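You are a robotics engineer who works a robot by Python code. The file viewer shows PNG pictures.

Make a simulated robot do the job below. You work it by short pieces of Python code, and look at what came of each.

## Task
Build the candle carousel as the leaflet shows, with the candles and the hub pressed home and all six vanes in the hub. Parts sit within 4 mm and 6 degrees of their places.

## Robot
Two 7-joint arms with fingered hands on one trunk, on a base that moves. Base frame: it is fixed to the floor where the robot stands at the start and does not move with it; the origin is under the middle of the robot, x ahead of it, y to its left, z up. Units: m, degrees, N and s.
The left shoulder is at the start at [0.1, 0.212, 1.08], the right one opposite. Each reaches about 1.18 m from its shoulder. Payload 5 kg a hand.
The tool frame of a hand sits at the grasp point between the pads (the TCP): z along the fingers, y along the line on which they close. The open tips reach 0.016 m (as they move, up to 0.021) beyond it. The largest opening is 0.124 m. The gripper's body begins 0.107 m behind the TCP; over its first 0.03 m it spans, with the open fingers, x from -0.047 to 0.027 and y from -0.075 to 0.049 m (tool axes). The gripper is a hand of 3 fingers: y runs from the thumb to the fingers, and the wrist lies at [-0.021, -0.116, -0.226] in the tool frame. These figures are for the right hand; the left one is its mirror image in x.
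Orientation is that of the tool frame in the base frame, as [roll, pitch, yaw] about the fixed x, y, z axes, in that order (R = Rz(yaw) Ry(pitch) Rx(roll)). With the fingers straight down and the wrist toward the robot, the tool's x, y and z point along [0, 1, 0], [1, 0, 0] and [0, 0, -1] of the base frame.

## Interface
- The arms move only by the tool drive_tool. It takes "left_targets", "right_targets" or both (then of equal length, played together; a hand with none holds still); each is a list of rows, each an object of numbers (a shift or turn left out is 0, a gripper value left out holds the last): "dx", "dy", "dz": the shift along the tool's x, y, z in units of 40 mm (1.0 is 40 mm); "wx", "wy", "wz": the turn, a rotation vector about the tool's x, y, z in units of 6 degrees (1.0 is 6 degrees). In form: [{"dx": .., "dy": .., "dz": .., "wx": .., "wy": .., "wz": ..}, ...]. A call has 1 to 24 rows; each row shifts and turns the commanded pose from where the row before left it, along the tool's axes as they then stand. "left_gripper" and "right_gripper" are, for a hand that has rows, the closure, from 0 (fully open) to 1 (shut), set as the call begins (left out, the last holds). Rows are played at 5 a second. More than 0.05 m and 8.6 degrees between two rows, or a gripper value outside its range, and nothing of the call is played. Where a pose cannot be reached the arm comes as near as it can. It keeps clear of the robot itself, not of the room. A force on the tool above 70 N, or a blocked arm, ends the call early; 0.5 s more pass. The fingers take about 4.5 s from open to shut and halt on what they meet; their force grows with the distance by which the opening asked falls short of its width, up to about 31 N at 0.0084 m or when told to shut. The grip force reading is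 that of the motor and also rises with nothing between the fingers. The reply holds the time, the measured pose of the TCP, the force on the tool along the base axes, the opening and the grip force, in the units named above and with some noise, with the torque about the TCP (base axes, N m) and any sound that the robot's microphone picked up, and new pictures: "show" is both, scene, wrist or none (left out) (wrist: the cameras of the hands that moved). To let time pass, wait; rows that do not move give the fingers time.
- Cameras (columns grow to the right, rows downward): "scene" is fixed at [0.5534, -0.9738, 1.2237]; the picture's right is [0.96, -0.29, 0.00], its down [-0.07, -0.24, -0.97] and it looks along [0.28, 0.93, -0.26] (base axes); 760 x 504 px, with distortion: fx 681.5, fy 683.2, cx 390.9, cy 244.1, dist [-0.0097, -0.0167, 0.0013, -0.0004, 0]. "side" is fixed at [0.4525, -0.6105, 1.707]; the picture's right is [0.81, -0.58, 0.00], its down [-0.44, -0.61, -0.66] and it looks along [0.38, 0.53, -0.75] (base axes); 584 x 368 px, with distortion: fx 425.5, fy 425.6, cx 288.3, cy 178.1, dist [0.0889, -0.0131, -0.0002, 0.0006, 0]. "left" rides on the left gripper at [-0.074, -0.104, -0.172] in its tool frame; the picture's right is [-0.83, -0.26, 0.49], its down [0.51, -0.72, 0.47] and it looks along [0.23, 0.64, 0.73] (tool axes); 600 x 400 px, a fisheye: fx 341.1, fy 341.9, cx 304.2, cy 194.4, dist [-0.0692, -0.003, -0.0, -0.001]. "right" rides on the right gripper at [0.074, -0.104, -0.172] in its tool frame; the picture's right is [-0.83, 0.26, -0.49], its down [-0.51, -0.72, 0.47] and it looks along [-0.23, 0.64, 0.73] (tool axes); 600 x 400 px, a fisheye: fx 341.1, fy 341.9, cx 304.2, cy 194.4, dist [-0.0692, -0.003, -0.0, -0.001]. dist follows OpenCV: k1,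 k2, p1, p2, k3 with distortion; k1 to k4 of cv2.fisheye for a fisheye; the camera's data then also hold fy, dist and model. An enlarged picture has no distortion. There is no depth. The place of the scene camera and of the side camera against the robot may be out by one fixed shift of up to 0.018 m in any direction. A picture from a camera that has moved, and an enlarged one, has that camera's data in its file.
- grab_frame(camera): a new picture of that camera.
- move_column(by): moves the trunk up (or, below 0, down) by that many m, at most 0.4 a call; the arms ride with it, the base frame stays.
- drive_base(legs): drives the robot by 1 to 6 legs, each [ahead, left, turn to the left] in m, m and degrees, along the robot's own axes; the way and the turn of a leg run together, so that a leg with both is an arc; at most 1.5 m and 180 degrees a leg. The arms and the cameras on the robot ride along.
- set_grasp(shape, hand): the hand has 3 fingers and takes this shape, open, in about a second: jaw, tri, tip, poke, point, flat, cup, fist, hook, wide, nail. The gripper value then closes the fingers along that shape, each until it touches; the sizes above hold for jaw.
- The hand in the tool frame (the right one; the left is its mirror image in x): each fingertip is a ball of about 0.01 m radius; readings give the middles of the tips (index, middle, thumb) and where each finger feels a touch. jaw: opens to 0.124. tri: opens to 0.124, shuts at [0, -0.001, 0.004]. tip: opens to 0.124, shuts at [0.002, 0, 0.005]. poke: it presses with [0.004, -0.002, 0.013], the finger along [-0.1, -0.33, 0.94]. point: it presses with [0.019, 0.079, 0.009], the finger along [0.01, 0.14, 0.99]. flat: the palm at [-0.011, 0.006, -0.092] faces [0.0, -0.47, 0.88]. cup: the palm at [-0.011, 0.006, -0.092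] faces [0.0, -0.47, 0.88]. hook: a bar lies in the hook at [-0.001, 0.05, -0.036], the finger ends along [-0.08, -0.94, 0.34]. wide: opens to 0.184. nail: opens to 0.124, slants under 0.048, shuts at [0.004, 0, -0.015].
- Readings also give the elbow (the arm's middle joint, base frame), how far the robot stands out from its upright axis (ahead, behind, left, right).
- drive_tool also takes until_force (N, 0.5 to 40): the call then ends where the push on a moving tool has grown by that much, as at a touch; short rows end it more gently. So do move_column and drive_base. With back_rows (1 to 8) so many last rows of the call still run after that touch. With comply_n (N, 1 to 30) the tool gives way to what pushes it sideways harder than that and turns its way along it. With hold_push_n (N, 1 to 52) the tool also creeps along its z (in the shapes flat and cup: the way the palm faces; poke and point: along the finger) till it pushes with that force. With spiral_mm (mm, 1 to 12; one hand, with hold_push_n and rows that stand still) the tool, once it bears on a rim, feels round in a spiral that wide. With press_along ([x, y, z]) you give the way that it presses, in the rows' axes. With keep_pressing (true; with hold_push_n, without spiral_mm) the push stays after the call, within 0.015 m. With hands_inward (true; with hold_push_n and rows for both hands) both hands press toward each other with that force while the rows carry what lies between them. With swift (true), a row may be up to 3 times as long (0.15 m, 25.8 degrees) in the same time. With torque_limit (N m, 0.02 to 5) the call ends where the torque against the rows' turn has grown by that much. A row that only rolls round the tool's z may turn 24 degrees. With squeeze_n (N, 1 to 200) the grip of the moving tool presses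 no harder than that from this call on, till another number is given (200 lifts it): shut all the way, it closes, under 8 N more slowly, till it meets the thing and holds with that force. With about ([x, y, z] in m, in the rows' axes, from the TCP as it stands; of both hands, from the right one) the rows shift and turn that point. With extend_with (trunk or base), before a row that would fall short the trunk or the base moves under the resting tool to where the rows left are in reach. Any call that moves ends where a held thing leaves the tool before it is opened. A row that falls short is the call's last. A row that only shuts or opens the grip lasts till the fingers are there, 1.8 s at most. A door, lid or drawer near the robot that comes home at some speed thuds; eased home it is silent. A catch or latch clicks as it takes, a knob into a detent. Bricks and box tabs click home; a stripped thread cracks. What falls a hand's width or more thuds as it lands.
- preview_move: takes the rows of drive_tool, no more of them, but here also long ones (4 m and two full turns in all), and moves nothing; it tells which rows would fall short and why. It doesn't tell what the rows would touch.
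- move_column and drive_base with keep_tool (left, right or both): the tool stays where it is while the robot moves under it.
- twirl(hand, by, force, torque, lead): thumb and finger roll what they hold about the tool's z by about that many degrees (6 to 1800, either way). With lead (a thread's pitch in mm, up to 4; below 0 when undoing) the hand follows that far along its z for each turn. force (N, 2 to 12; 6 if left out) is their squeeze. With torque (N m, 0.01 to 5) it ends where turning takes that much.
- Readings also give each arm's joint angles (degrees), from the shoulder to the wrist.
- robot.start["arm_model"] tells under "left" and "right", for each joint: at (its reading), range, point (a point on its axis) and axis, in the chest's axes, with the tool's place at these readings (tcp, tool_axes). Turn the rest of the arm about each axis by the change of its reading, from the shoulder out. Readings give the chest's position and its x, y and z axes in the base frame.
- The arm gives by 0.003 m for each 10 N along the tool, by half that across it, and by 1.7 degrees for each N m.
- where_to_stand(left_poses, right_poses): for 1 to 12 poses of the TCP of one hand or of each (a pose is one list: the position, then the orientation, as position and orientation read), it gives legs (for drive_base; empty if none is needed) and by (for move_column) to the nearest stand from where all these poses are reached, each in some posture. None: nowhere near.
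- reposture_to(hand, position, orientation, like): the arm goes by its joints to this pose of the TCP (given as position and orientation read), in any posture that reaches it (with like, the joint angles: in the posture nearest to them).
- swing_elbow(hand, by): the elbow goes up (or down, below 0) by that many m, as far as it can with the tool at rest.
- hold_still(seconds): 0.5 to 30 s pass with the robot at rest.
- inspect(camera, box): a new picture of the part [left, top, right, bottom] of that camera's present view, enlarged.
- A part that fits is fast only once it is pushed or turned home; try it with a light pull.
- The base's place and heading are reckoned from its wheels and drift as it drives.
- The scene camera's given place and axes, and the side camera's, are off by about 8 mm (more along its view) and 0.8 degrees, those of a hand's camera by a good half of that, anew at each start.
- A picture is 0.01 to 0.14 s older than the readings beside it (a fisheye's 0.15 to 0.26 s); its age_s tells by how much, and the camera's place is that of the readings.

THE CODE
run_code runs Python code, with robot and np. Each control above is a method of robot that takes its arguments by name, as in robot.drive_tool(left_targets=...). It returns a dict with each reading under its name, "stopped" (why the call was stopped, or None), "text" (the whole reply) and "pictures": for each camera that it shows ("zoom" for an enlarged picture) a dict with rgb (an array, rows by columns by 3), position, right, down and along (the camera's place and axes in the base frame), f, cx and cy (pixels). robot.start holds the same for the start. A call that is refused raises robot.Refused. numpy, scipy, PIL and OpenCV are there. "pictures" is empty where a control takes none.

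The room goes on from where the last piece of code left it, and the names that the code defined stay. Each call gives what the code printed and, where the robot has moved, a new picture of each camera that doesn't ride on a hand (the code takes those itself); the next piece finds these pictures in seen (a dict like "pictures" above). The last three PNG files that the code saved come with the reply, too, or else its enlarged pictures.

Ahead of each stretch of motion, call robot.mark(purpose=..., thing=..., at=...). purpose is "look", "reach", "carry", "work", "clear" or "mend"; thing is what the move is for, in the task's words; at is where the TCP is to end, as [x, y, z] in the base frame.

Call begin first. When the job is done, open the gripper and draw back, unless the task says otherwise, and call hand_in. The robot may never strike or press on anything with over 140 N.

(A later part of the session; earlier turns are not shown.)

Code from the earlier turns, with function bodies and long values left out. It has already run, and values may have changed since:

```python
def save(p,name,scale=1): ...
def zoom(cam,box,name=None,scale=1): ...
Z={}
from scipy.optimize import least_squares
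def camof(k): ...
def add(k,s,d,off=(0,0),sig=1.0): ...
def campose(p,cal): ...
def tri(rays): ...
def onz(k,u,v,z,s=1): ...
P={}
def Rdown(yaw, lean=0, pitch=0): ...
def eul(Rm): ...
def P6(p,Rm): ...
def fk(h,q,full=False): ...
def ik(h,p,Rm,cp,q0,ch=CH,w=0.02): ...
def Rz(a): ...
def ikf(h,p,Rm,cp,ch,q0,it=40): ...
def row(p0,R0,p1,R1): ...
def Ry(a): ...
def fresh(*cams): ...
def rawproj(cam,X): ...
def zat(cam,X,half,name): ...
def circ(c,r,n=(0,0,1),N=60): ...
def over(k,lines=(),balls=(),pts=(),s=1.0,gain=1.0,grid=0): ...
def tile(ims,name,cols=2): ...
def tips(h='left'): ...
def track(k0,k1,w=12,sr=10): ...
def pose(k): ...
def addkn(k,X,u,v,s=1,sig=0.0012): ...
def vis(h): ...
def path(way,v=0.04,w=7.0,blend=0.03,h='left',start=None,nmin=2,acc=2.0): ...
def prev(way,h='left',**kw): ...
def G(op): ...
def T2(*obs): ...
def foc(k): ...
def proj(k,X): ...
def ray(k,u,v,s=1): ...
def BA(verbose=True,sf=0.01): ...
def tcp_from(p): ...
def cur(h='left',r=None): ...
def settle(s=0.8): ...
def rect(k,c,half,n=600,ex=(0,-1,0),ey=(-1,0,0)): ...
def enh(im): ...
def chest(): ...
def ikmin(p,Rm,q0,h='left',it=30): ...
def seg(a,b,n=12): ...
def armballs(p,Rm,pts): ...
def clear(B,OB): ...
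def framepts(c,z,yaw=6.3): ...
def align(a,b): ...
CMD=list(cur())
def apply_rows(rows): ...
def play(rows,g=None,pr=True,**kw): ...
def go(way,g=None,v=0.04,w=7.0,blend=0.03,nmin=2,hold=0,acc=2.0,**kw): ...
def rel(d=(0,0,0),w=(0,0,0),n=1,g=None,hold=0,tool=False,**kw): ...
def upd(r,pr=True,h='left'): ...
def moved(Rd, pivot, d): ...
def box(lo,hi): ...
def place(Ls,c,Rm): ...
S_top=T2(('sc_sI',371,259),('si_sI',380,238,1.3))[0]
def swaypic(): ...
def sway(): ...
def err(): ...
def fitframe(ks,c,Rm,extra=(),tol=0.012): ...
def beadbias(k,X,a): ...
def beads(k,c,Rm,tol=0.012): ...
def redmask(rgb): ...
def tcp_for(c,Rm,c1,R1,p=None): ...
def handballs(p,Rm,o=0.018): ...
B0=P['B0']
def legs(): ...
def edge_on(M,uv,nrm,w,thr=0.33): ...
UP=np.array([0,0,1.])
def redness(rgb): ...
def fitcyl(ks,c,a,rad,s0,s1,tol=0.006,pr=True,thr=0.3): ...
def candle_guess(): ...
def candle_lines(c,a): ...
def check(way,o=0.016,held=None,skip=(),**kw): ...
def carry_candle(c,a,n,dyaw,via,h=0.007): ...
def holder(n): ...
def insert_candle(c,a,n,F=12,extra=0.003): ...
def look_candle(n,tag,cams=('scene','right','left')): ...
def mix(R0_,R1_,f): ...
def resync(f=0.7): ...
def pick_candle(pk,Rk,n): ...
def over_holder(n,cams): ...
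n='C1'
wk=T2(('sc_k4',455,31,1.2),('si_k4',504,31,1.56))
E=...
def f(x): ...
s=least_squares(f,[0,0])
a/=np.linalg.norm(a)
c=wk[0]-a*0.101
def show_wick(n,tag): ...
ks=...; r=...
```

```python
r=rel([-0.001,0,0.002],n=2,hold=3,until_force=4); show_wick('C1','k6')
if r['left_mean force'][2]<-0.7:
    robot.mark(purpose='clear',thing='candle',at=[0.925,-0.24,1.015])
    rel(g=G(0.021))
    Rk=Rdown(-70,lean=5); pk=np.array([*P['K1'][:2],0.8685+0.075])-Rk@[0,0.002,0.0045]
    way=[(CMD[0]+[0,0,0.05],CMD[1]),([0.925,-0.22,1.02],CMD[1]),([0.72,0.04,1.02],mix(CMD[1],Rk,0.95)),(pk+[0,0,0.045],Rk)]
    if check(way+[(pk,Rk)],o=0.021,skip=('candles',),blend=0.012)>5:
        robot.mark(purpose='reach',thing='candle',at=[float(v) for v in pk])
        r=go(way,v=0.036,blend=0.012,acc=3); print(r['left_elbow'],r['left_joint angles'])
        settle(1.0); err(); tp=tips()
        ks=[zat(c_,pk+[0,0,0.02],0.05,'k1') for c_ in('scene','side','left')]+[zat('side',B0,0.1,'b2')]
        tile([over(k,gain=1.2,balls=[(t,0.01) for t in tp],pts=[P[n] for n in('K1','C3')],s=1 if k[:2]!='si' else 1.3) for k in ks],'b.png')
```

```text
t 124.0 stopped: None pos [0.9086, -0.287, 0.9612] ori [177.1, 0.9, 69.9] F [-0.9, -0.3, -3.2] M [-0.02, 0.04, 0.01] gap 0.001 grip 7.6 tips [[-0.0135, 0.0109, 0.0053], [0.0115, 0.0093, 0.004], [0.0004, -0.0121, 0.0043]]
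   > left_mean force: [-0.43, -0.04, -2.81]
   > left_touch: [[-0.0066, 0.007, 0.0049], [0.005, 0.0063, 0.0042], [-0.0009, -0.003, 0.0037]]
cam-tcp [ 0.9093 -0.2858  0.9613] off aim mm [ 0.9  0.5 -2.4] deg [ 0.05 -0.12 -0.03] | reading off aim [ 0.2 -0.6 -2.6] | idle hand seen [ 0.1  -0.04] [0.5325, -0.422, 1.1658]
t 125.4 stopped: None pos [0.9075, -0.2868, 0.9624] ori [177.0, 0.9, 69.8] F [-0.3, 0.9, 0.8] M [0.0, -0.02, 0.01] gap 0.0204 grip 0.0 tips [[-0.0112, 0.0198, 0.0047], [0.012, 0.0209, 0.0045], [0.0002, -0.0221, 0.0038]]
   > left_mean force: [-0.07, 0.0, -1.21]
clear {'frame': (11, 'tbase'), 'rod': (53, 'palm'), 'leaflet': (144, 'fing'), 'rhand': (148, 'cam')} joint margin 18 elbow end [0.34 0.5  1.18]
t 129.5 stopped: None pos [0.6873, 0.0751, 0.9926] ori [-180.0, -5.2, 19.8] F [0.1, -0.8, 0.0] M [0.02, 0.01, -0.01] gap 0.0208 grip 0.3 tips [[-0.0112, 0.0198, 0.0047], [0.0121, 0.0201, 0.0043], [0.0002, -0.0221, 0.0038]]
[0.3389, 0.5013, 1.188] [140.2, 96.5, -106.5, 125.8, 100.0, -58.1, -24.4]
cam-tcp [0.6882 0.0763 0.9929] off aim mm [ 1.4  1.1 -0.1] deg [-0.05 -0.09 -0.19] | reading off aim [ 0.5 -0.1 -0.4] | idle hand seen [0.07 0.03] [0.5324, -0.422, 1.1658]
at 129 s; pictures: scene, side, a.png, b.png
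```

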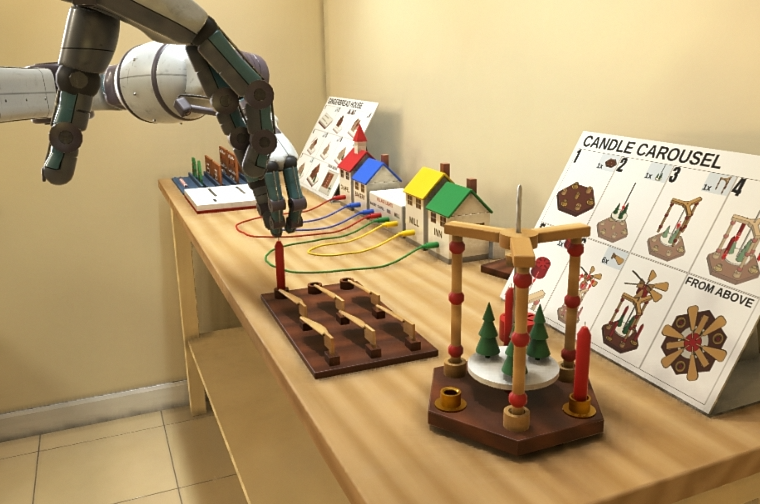

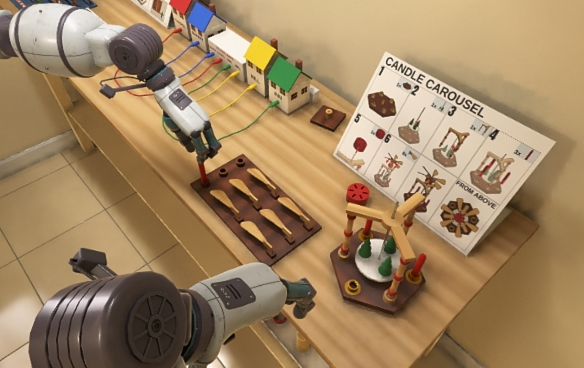

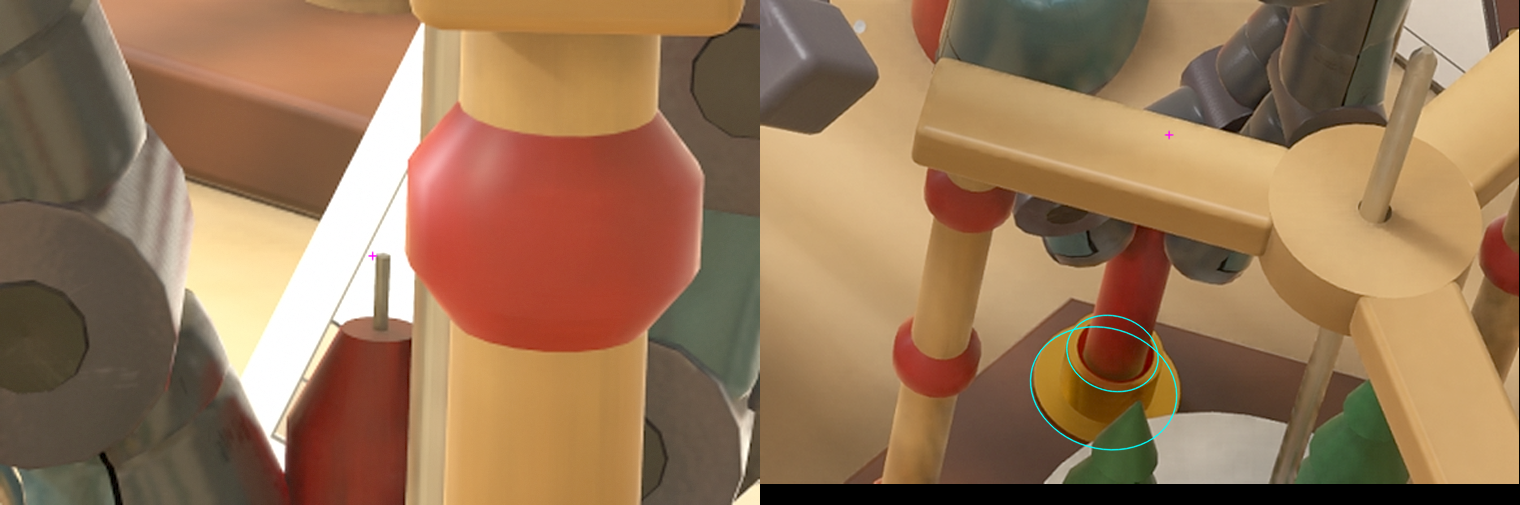

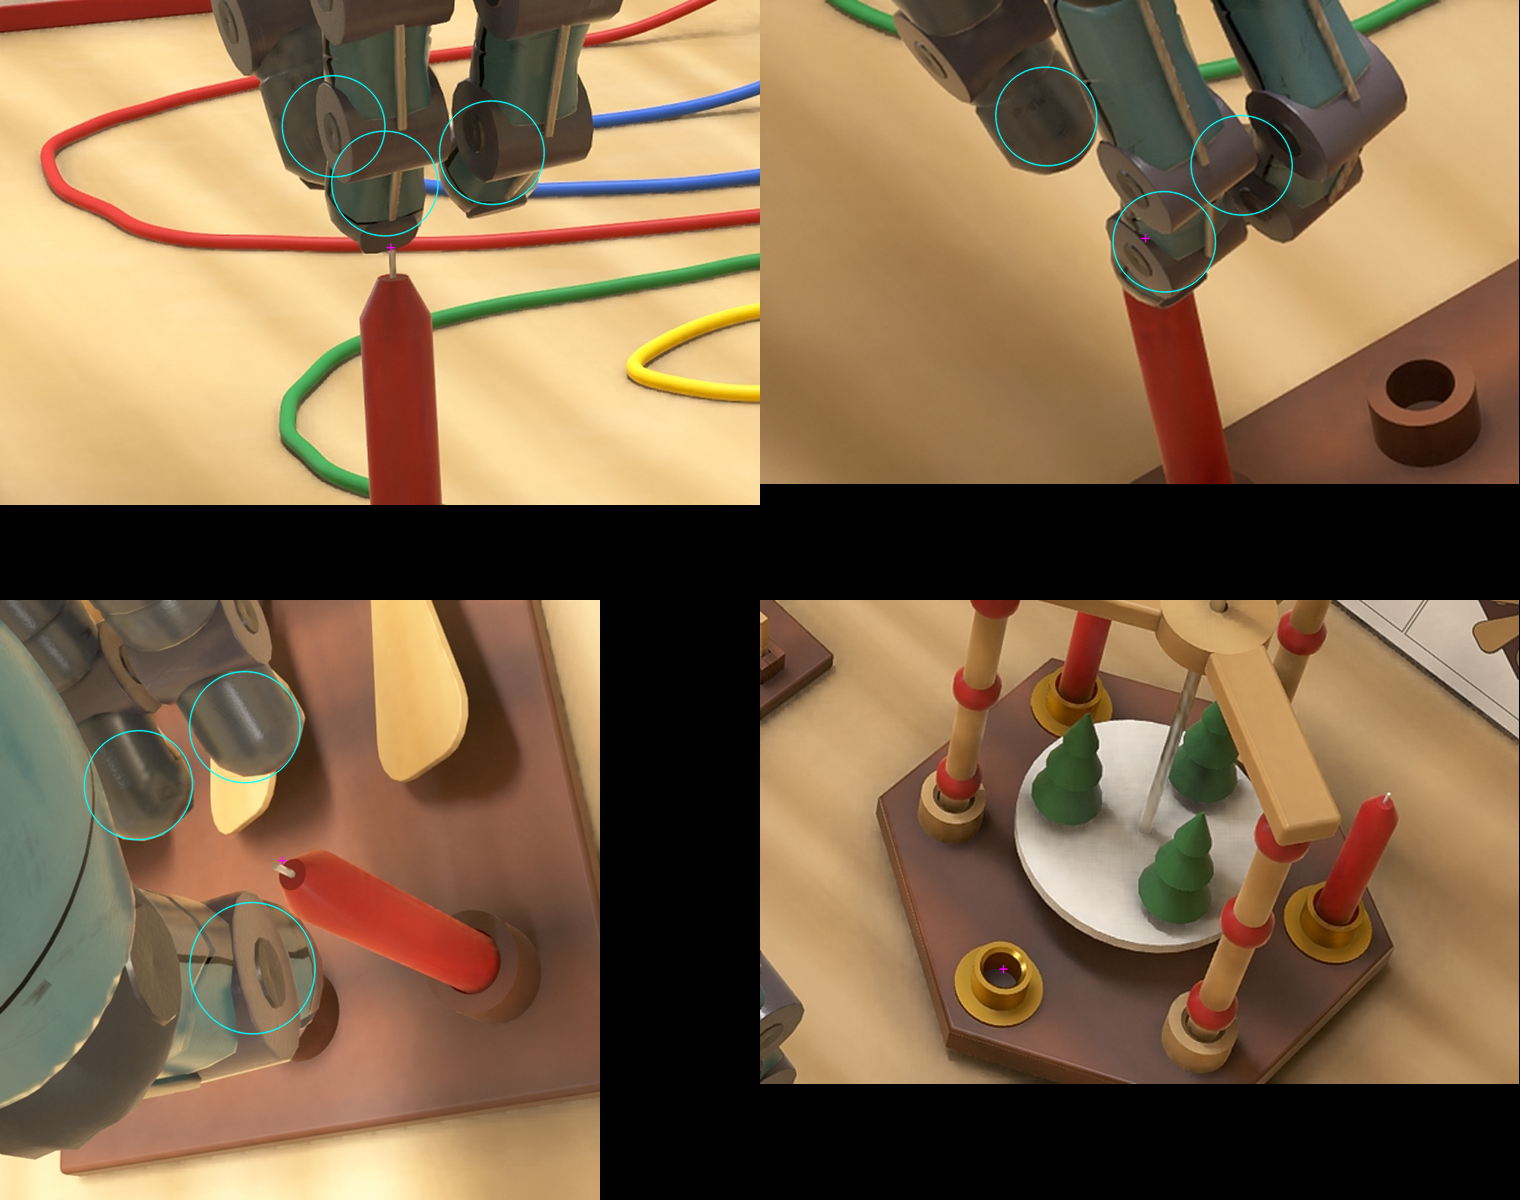

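```python
c,a=pick_candle(pk,Rk,'C3')
way,ok=carry_candle(c,a,'C3',-29,[([0.695,0.03,1.02],0.1),([0.735,-0.33,1.02],1),([0.77,-0.37,1.005],1),(0.998,1)])
if ok>5:
    r=go(way,v=0.034,blend=0.02,acc=3,hold=1); print(r['left_elbow'],r['left_joint angles'])
    c,a=over_holder('C3',('scene','side','right','left'))
```

```text
t 132.4 stopped: None pos [0.6877, 0.0758, 0.9475] ori [-180.0, -5.2, 19.8] F [-0.6, 0.1, -0.9] M [0.0, 0.0, 0.0] gap 0.0033 grip 8.2 tips [[-0.0118, 0.0115, 0.0051], [0.0121, 0.0109, 0.0053], [0.0003, -0.0111, 0.0031]]
   > left_mean force: [-0.11, -0.2, 0.07]
   > left_touch: [[-0.0061, 0.0079, 0.0061], [0.0053, 0.0076, 0.0036], [-0.0001, -0.0022, 0.0038]]
t 133.7 stopped: None pos [0.6873, 0.0774, 0.9837] ori [-180.0, -5.2, 19.8] F [-0.1, -0.2, -0.3] M [-0.01, 0.0, 0.01] gap 0.0033 grip 8.0 tips [[-0.0125, 0.0111, 0.0056], [0.0132, 0.0101, 0.0037], [0.0003, -0.0111, 0.0031]]
   > left_touch: [[-0.0049, 0.0063, 0.0051], [0.0063, 0.0059, 0.0037], [0.0, -0.0025, 0.0033]]
cam-tcp [0.6888 0.0762 0.9831] off aim mm [2.  1.  0.2] deg [ 0.06 -0.15 -0.24] | reading off aim [0.5 2.2 0.7] | idle hand seen [-0.05 -0.04] [0.5323, -0.422, 1.1658]
cyl {'sc_k3': 22, 'si_k3': 15, 'l_k3': 17} rms mm 0.24 dia err -0.66 [0.6894 0.0776 0.9037] tilt deg [-1.2  -2.37]
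clear {'frame': (9, 'palm'), 'rod': (33, 'palm'), 'leaflet': (257, 'fing'), 'rhand': (93, 'fing')} joint margin 18 elbow end [0.65 0.16 1.23]
t 137.9 stopped: None pos [0.8014, -0.368, 0.9825] ori [178.4, -2.9, -8.9] F [0.5, 0.0, -0.2] M [0.03, 0.0, 0.0] gap 0.0026 grip 8.5 tips [[-0.012, 0.0115, 0.0049], [0.0131, 0.0099, 0.0054], [0.0009, -0.0128, 0.0034]]
   > left_touch: [[-0.0058, 0.0073, 0.0049], [0.0057, 0.006, 0.0036], [0.0006, -0.0026, 0.0035]]
[0.6522, 0.157, 1.2475] [128.0, 37.7, -101.1, 89.0, 116.3, -49.6, -37.6]
cam-tcp [ 0.8025 -0.3686  0.9831] off aim mm [ 0.9 -1.   0.3] deg [ 0.24  0.   -0.09] | reading off aim [-0.2 -0.4 -0.3] | idle hand seen [-0.21 -0.19] [0.5322, -0.4221, 1.166]
cyl {'sc_k4': 18, 'si_k4': 4, 'r_k4': 12, 'l_k4': 15} rms mm 0.38 dia err 0.33 [ 0.8005 -0.3712  0.9045] tilt deg [0.72 0.97]
foot from holder mm [-1.4041 -3.4683  7.    ]
at 138 s; pictures: scene, side, a.png
```

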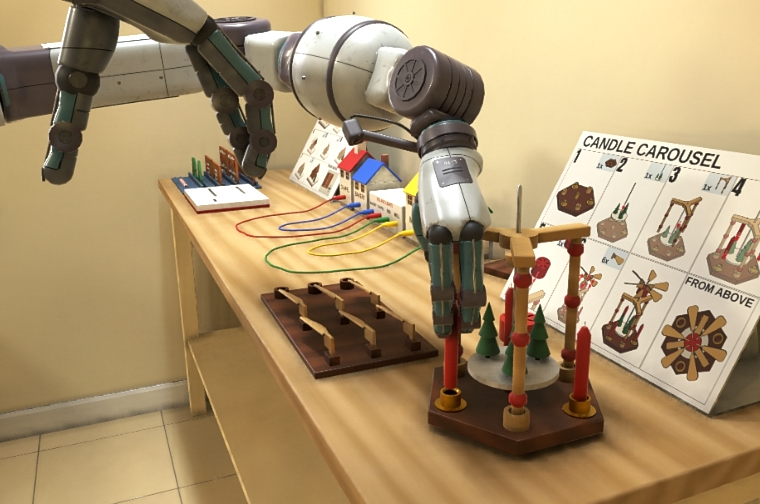

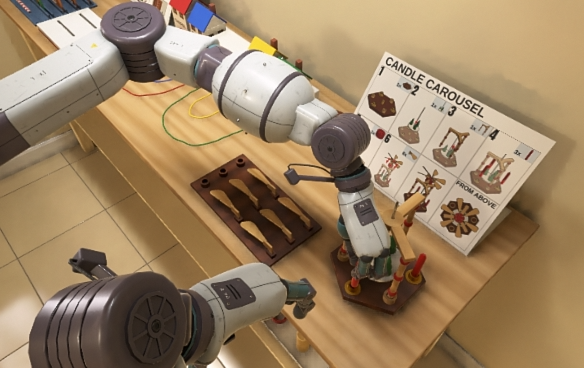

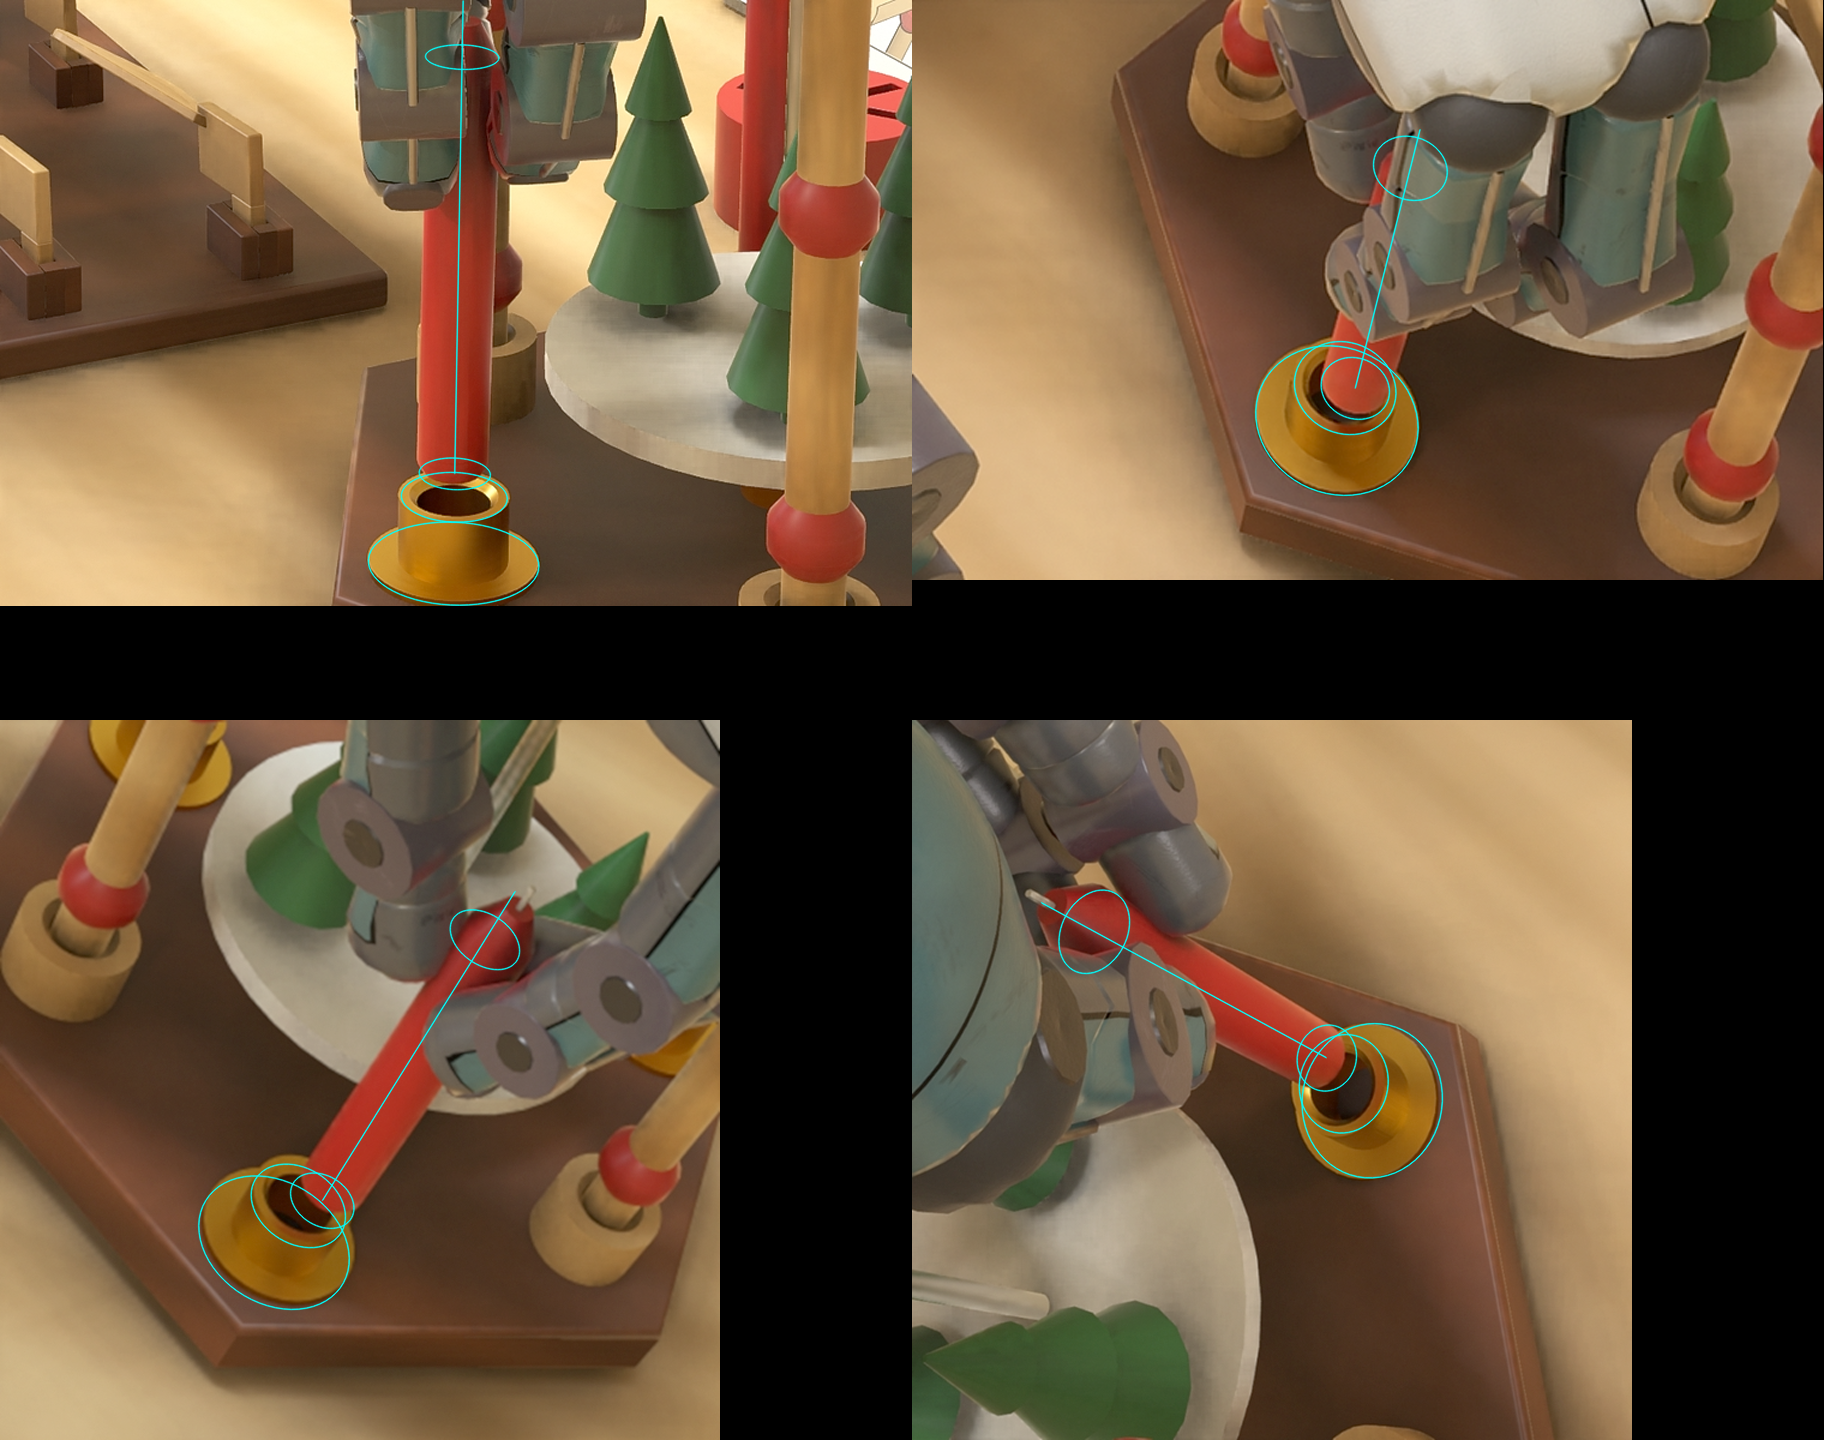

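```python
RFIX={k:Z['r_base2'][k] for k in('position','right','down','along')}
_zoom=zoom
def zoom(cam,box,name=None,scale=1):
    p=dict(_zoom(cam,box,name,scale))
    if cam=='right': p.update(RFIX)
    return p
c,a=over_holder('C3',('scene','right'))
k=zat('right',B0,0.1,'b3'); k2=zat('right',S_top,0.03,'b3t'); tile([over(k,pts=[P[n] for n in('HW1','HC3','HW3','HC2','HC1','C2')],lines=holder('C3'),s=1.6),over(k2,pts=[S_top],s=1.6)],'b.png')
```

```text
cam-tcp [ 0.8025 -0.3686  0.9831] off aim mm [ 0.9 -1.   0.3] deg [ 0.24  0.   -0.09] | reading off aim [-0.2 -0.4 -0.3] | idle hand seen [-0.21 -0.19] [0.5322, -0.4221, 1.166]
cyl {'sc_k4': 19, 'r_k4': 12} rms mm 0.06 dia err 0.02 [ 0.8001 -0.3706  0.9045] tilt deg [ 0.91 -0.16]
foot from holder mm [-1.7972 -2.8565  7.    ]
at 138 s; pictures: a.png, b.png
```

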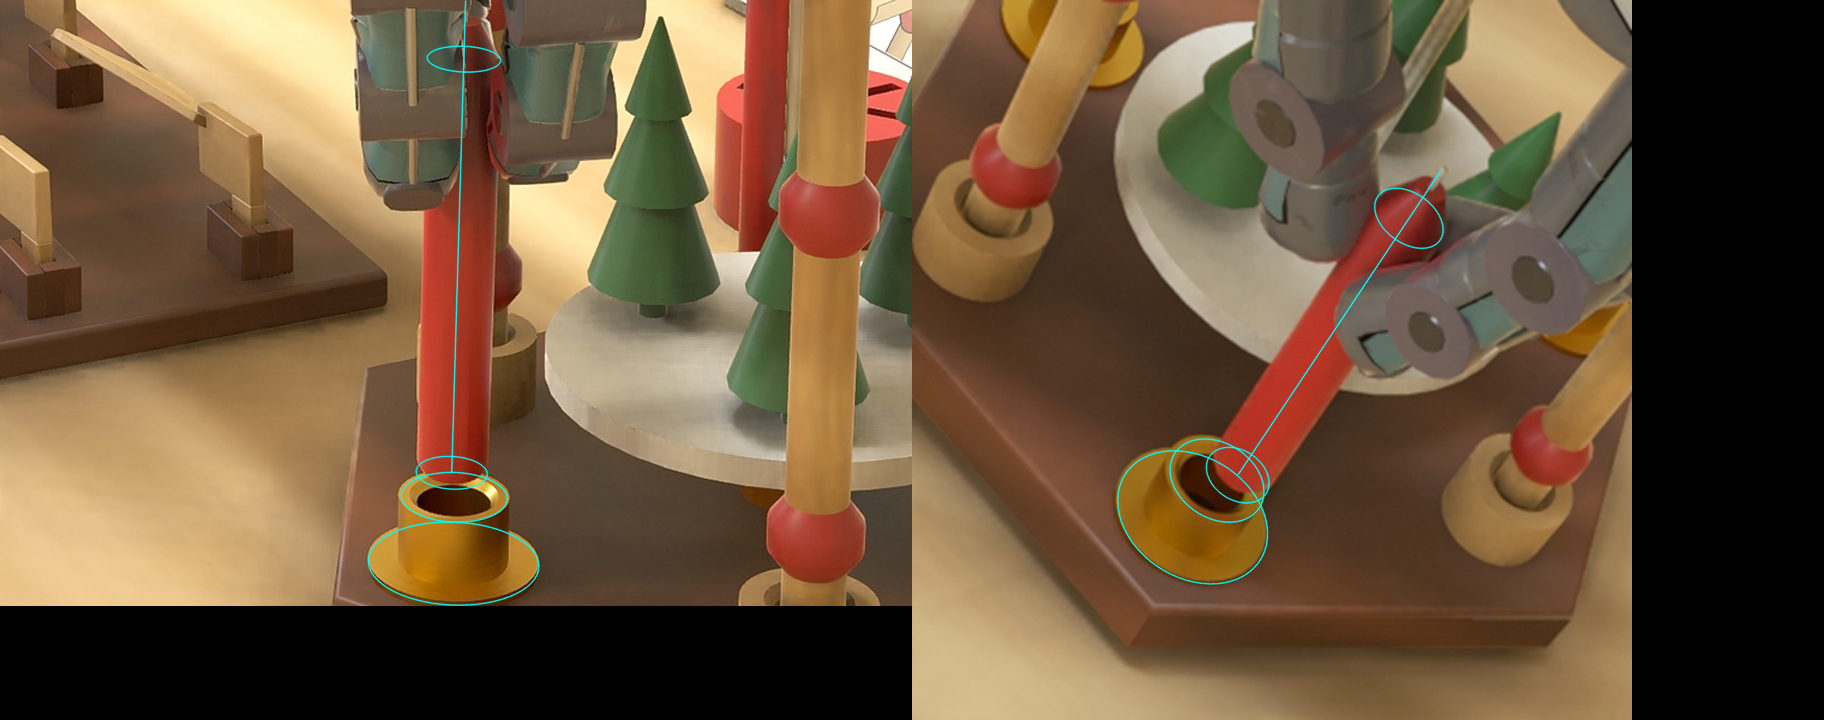

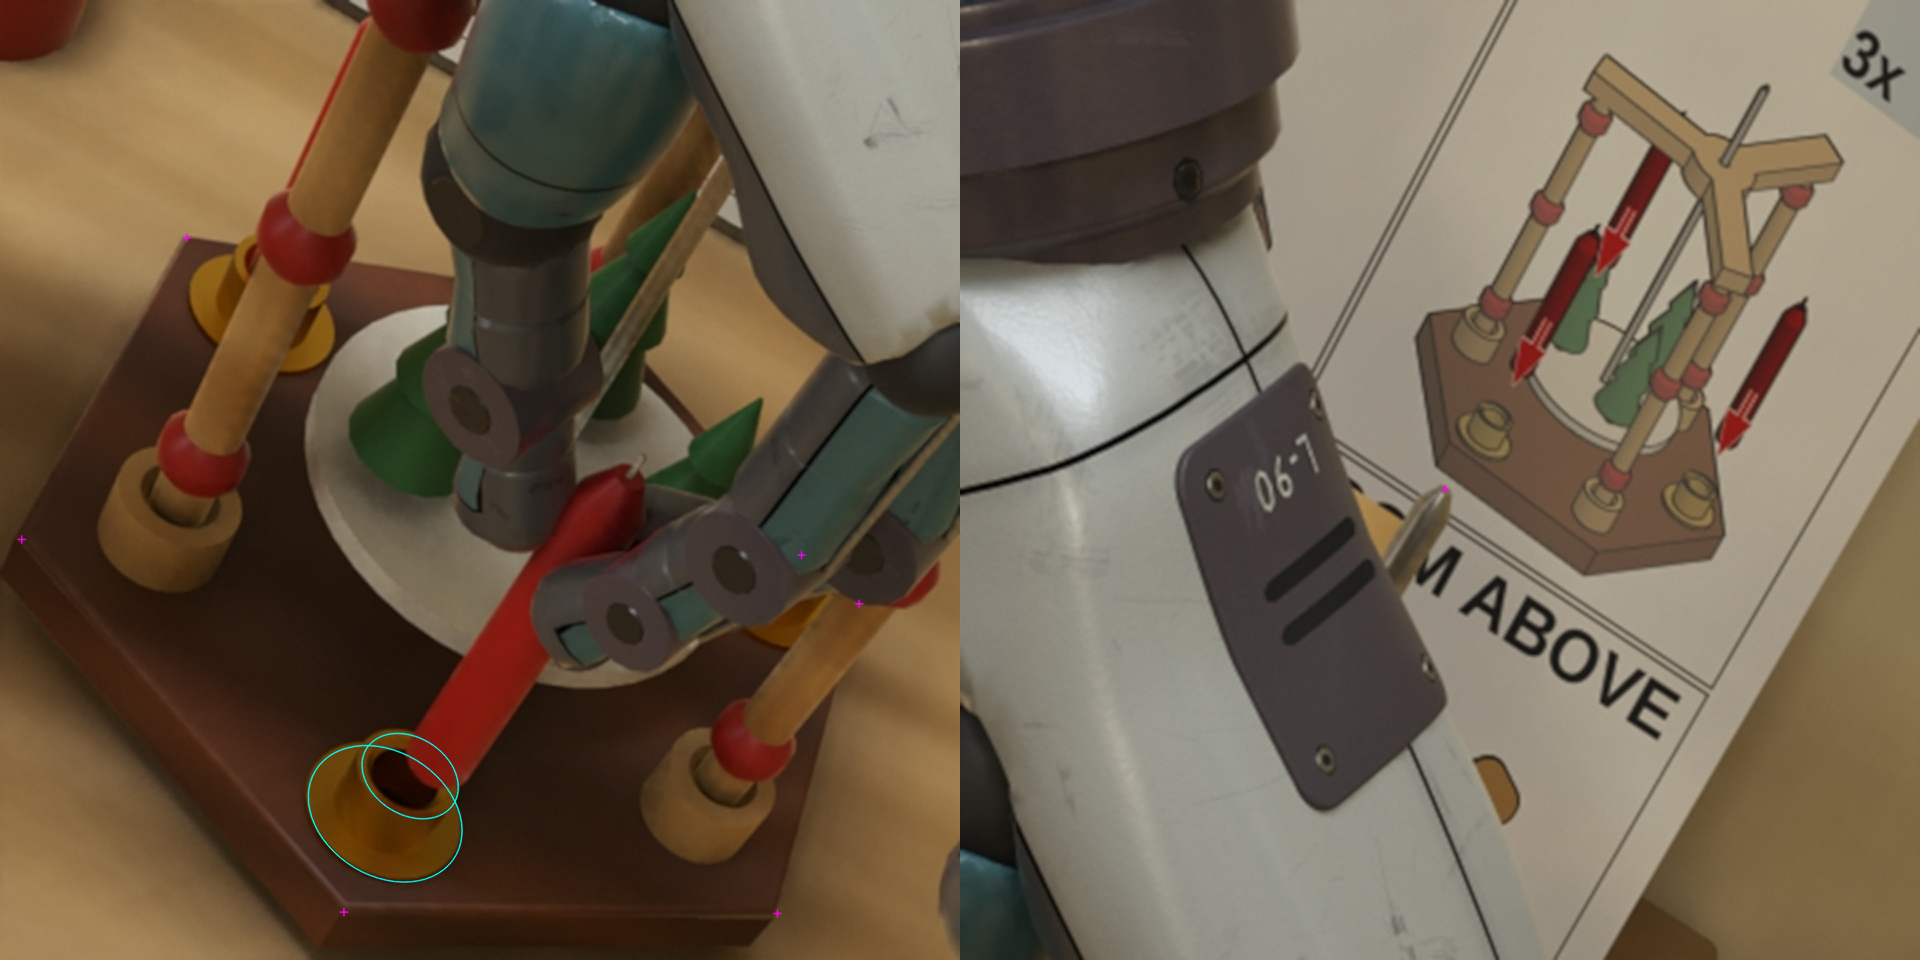

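```python
import inspect as _i
print(P['C3'])
robot.mark(purpose='work',thing='candle',at=[0.803,-0.365,0.958])
r=insert_candle(c,a,'C3'); print(r['text'])
show_wick('C3','k5')
```

```text
[ 0.8019 -0.3677  0.8975]
t 141.1 stopped: None pos [0.8023, -0.3646, 0.9581] ori [178.3, -3.2, -9.0] F [0.9, 1.2, 5.4] M [-0.02, -0.04, -0.01] gap 0.0026 grip 7.8 tips [[-0.012, 0.0115, 0.0049], [0.0131, 0.0099, 0.0054], [0.0009, -0.0128, 0.0034]]
   > left_mean force: [1.34, 0.86, 4.82]
   > left_touch: [[-0.0049, 0.0077, 0.0046], [0.0058, 0.0061, 0.0044], [0.0012, -0.0043, 0.0035]]
   > heard: snap
time: 141.1
left_position: [0.8023, -0.3646, 0.9581]
left_orientation: [178.3, -3.2, -9.0]
left_force: [0.9, 1.2, 5.4]
left_mean force: [1.34, 0.86, 4.82]
left_moment: [-0.02, -0.04, -0.01]
left_finger_gap: 0.0026
left_grip_force: 7.8
left_shape: tri
left_fingertips: [[-0.012, 0.0115, 0.0049], [0.0131, 0.0099, 0.0054], [0.0009, -0.0128, 0.0034]]
left_touch: [[-0.0049, 0.0077, 0.0046], [0.0058, 0.0061, 0.0044], [0.0012, -0.0043, 0.0035]]
left_joint angles: [125.9, 38.1, -100.9, 89.2, 114.9, -48.4, -38.1]
left_elbow: [0.6502, 0.1578, 1.2334]
right_position: [0.5309, -0.42, 1.1661]
right_orientation: [179.9, 0.1, 89.8]
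right_force: [-0.9, 0.7, 0.1]
right_mean force: [-0.29, -0.26, 0.35]
right_moment: [0.0, -0.01, 0.01]
right_finger_gap: 0.1238
right_grip_force: 0.1
right_shape: jaw
right_fingertips: [[0.0088, 0.0707, 0.0038], [-0.0162, 0.0726, 0.0049], [-0.0003, -0.0725, 0.0025]]
right_joint angles: [101.3, 39.8, -36.9, 133.4, -109.3, 111.7, -126.8]
right_elbow: [0.2897, -0.7504, 1.1052]
left joints allow a turn about the tool's z of: [140.0, -190.0]
trunk travel left (down, up): [-0.397, 0.166]
robot x, y, heading: [0.0376, -0.1256, -20.4]
stands out: [0.849, 0.273, 0.567, 0.595]
chest position: [0.0959, -0.1485, 1.2097]
chest axes: [[0.812, -0.3002, -0.5005], [0.3467, 0.938, -0.0001], [0.4695, -0.1734, 0.8657]]
heard: snap
cam-tcp [ 0.802  -0.3638  0.9589] off aim mm [-0.2  0.7  2.1] deg [ 0.15 -0.04 -0.  ] | reading off aim [ 0.1 -0.1  1.3] | idle hand seen [-0.55 -0.24] [0.5309, -0.42, 1.1661]
at 141 s; pictures: scene, side, a.png
```

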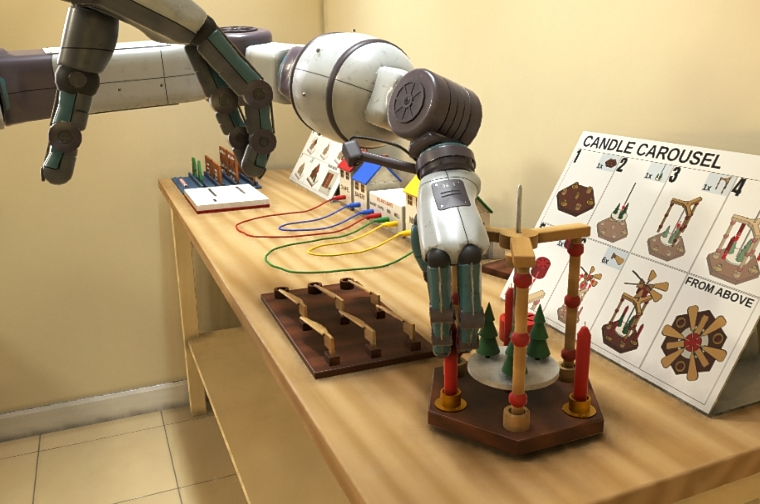

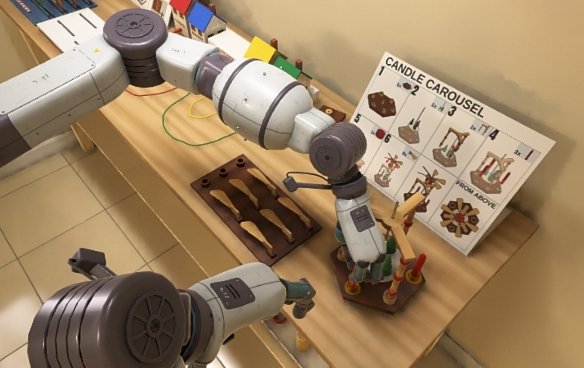

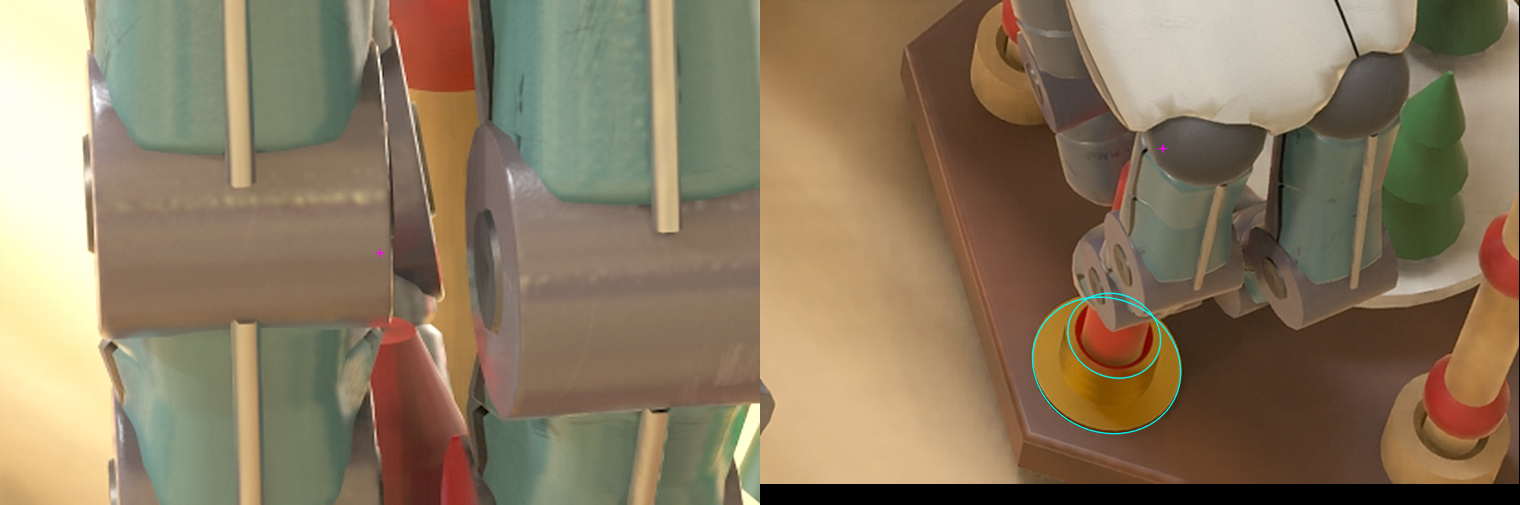

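```python
r=rel([0,0,0.0045],n=3,hold=3,until_force=7)
settle(0.6); err()
ks=[zat('scene',P['HUB']-[0,0,0.012],0.05,'hub2'),zat('side',P['HUB']-[0,0,0.012],0.05,'hub2'),zat('right',P['HUB']-[0,0,0.012],0.05,'hub2')]
try: ks.append(zat('left',P['HUB']-[0,0,0.012],0.05,'hub2'))
except Exception as e: print(e)
H=P['HUB']
tile([over(k,gain=1.3,lines=[circ(H,0.026,UP)],s=0.8) for k in ks],'a.png')
tile([over(k,gain=1.3,lines=[circ(H,0.026,UP)],s=0.8) for k in ['sc_hub','si_hub','r_hub','l_hub']],'b.png')
```

```text
t 142.5 stopped: None pos [0.8029, -0.3642, 0.9593] ori [178.5, -3.0, -8.9] F [0.3, 0.3, -3.7] M [0.01, 0.04, 0.02] gap 0.0021 grip 8.3 tips [[-0.012, 0.0115, 0.0049], [0.0131, 0.0099, 0.0054], [0.0009, -0.0128, 0.0034]]
   > left_mean force: [0.01, -0.47, -2.33]
   > left_touch: [[-0.0048, 0.0073, 0.0053], [0.006, 0.0066, 0.0036], [0.0009, -0.0048, 0.0044]]
cam-tcp [ 0.8029 -0.3642  0.9598] off aim mm [ 0.7  0.3 -1.5] deg [0.22 0.06 0.  ] | reading off aim [ 0.7  0.3 -2. ] | idle hand seen [ 0.24 -0.06] [0.5316, -0.4216, 1.1659]
484 is not a number from 0 to 400
at 143 s; pictures: scene, side, a.png, b.png
```

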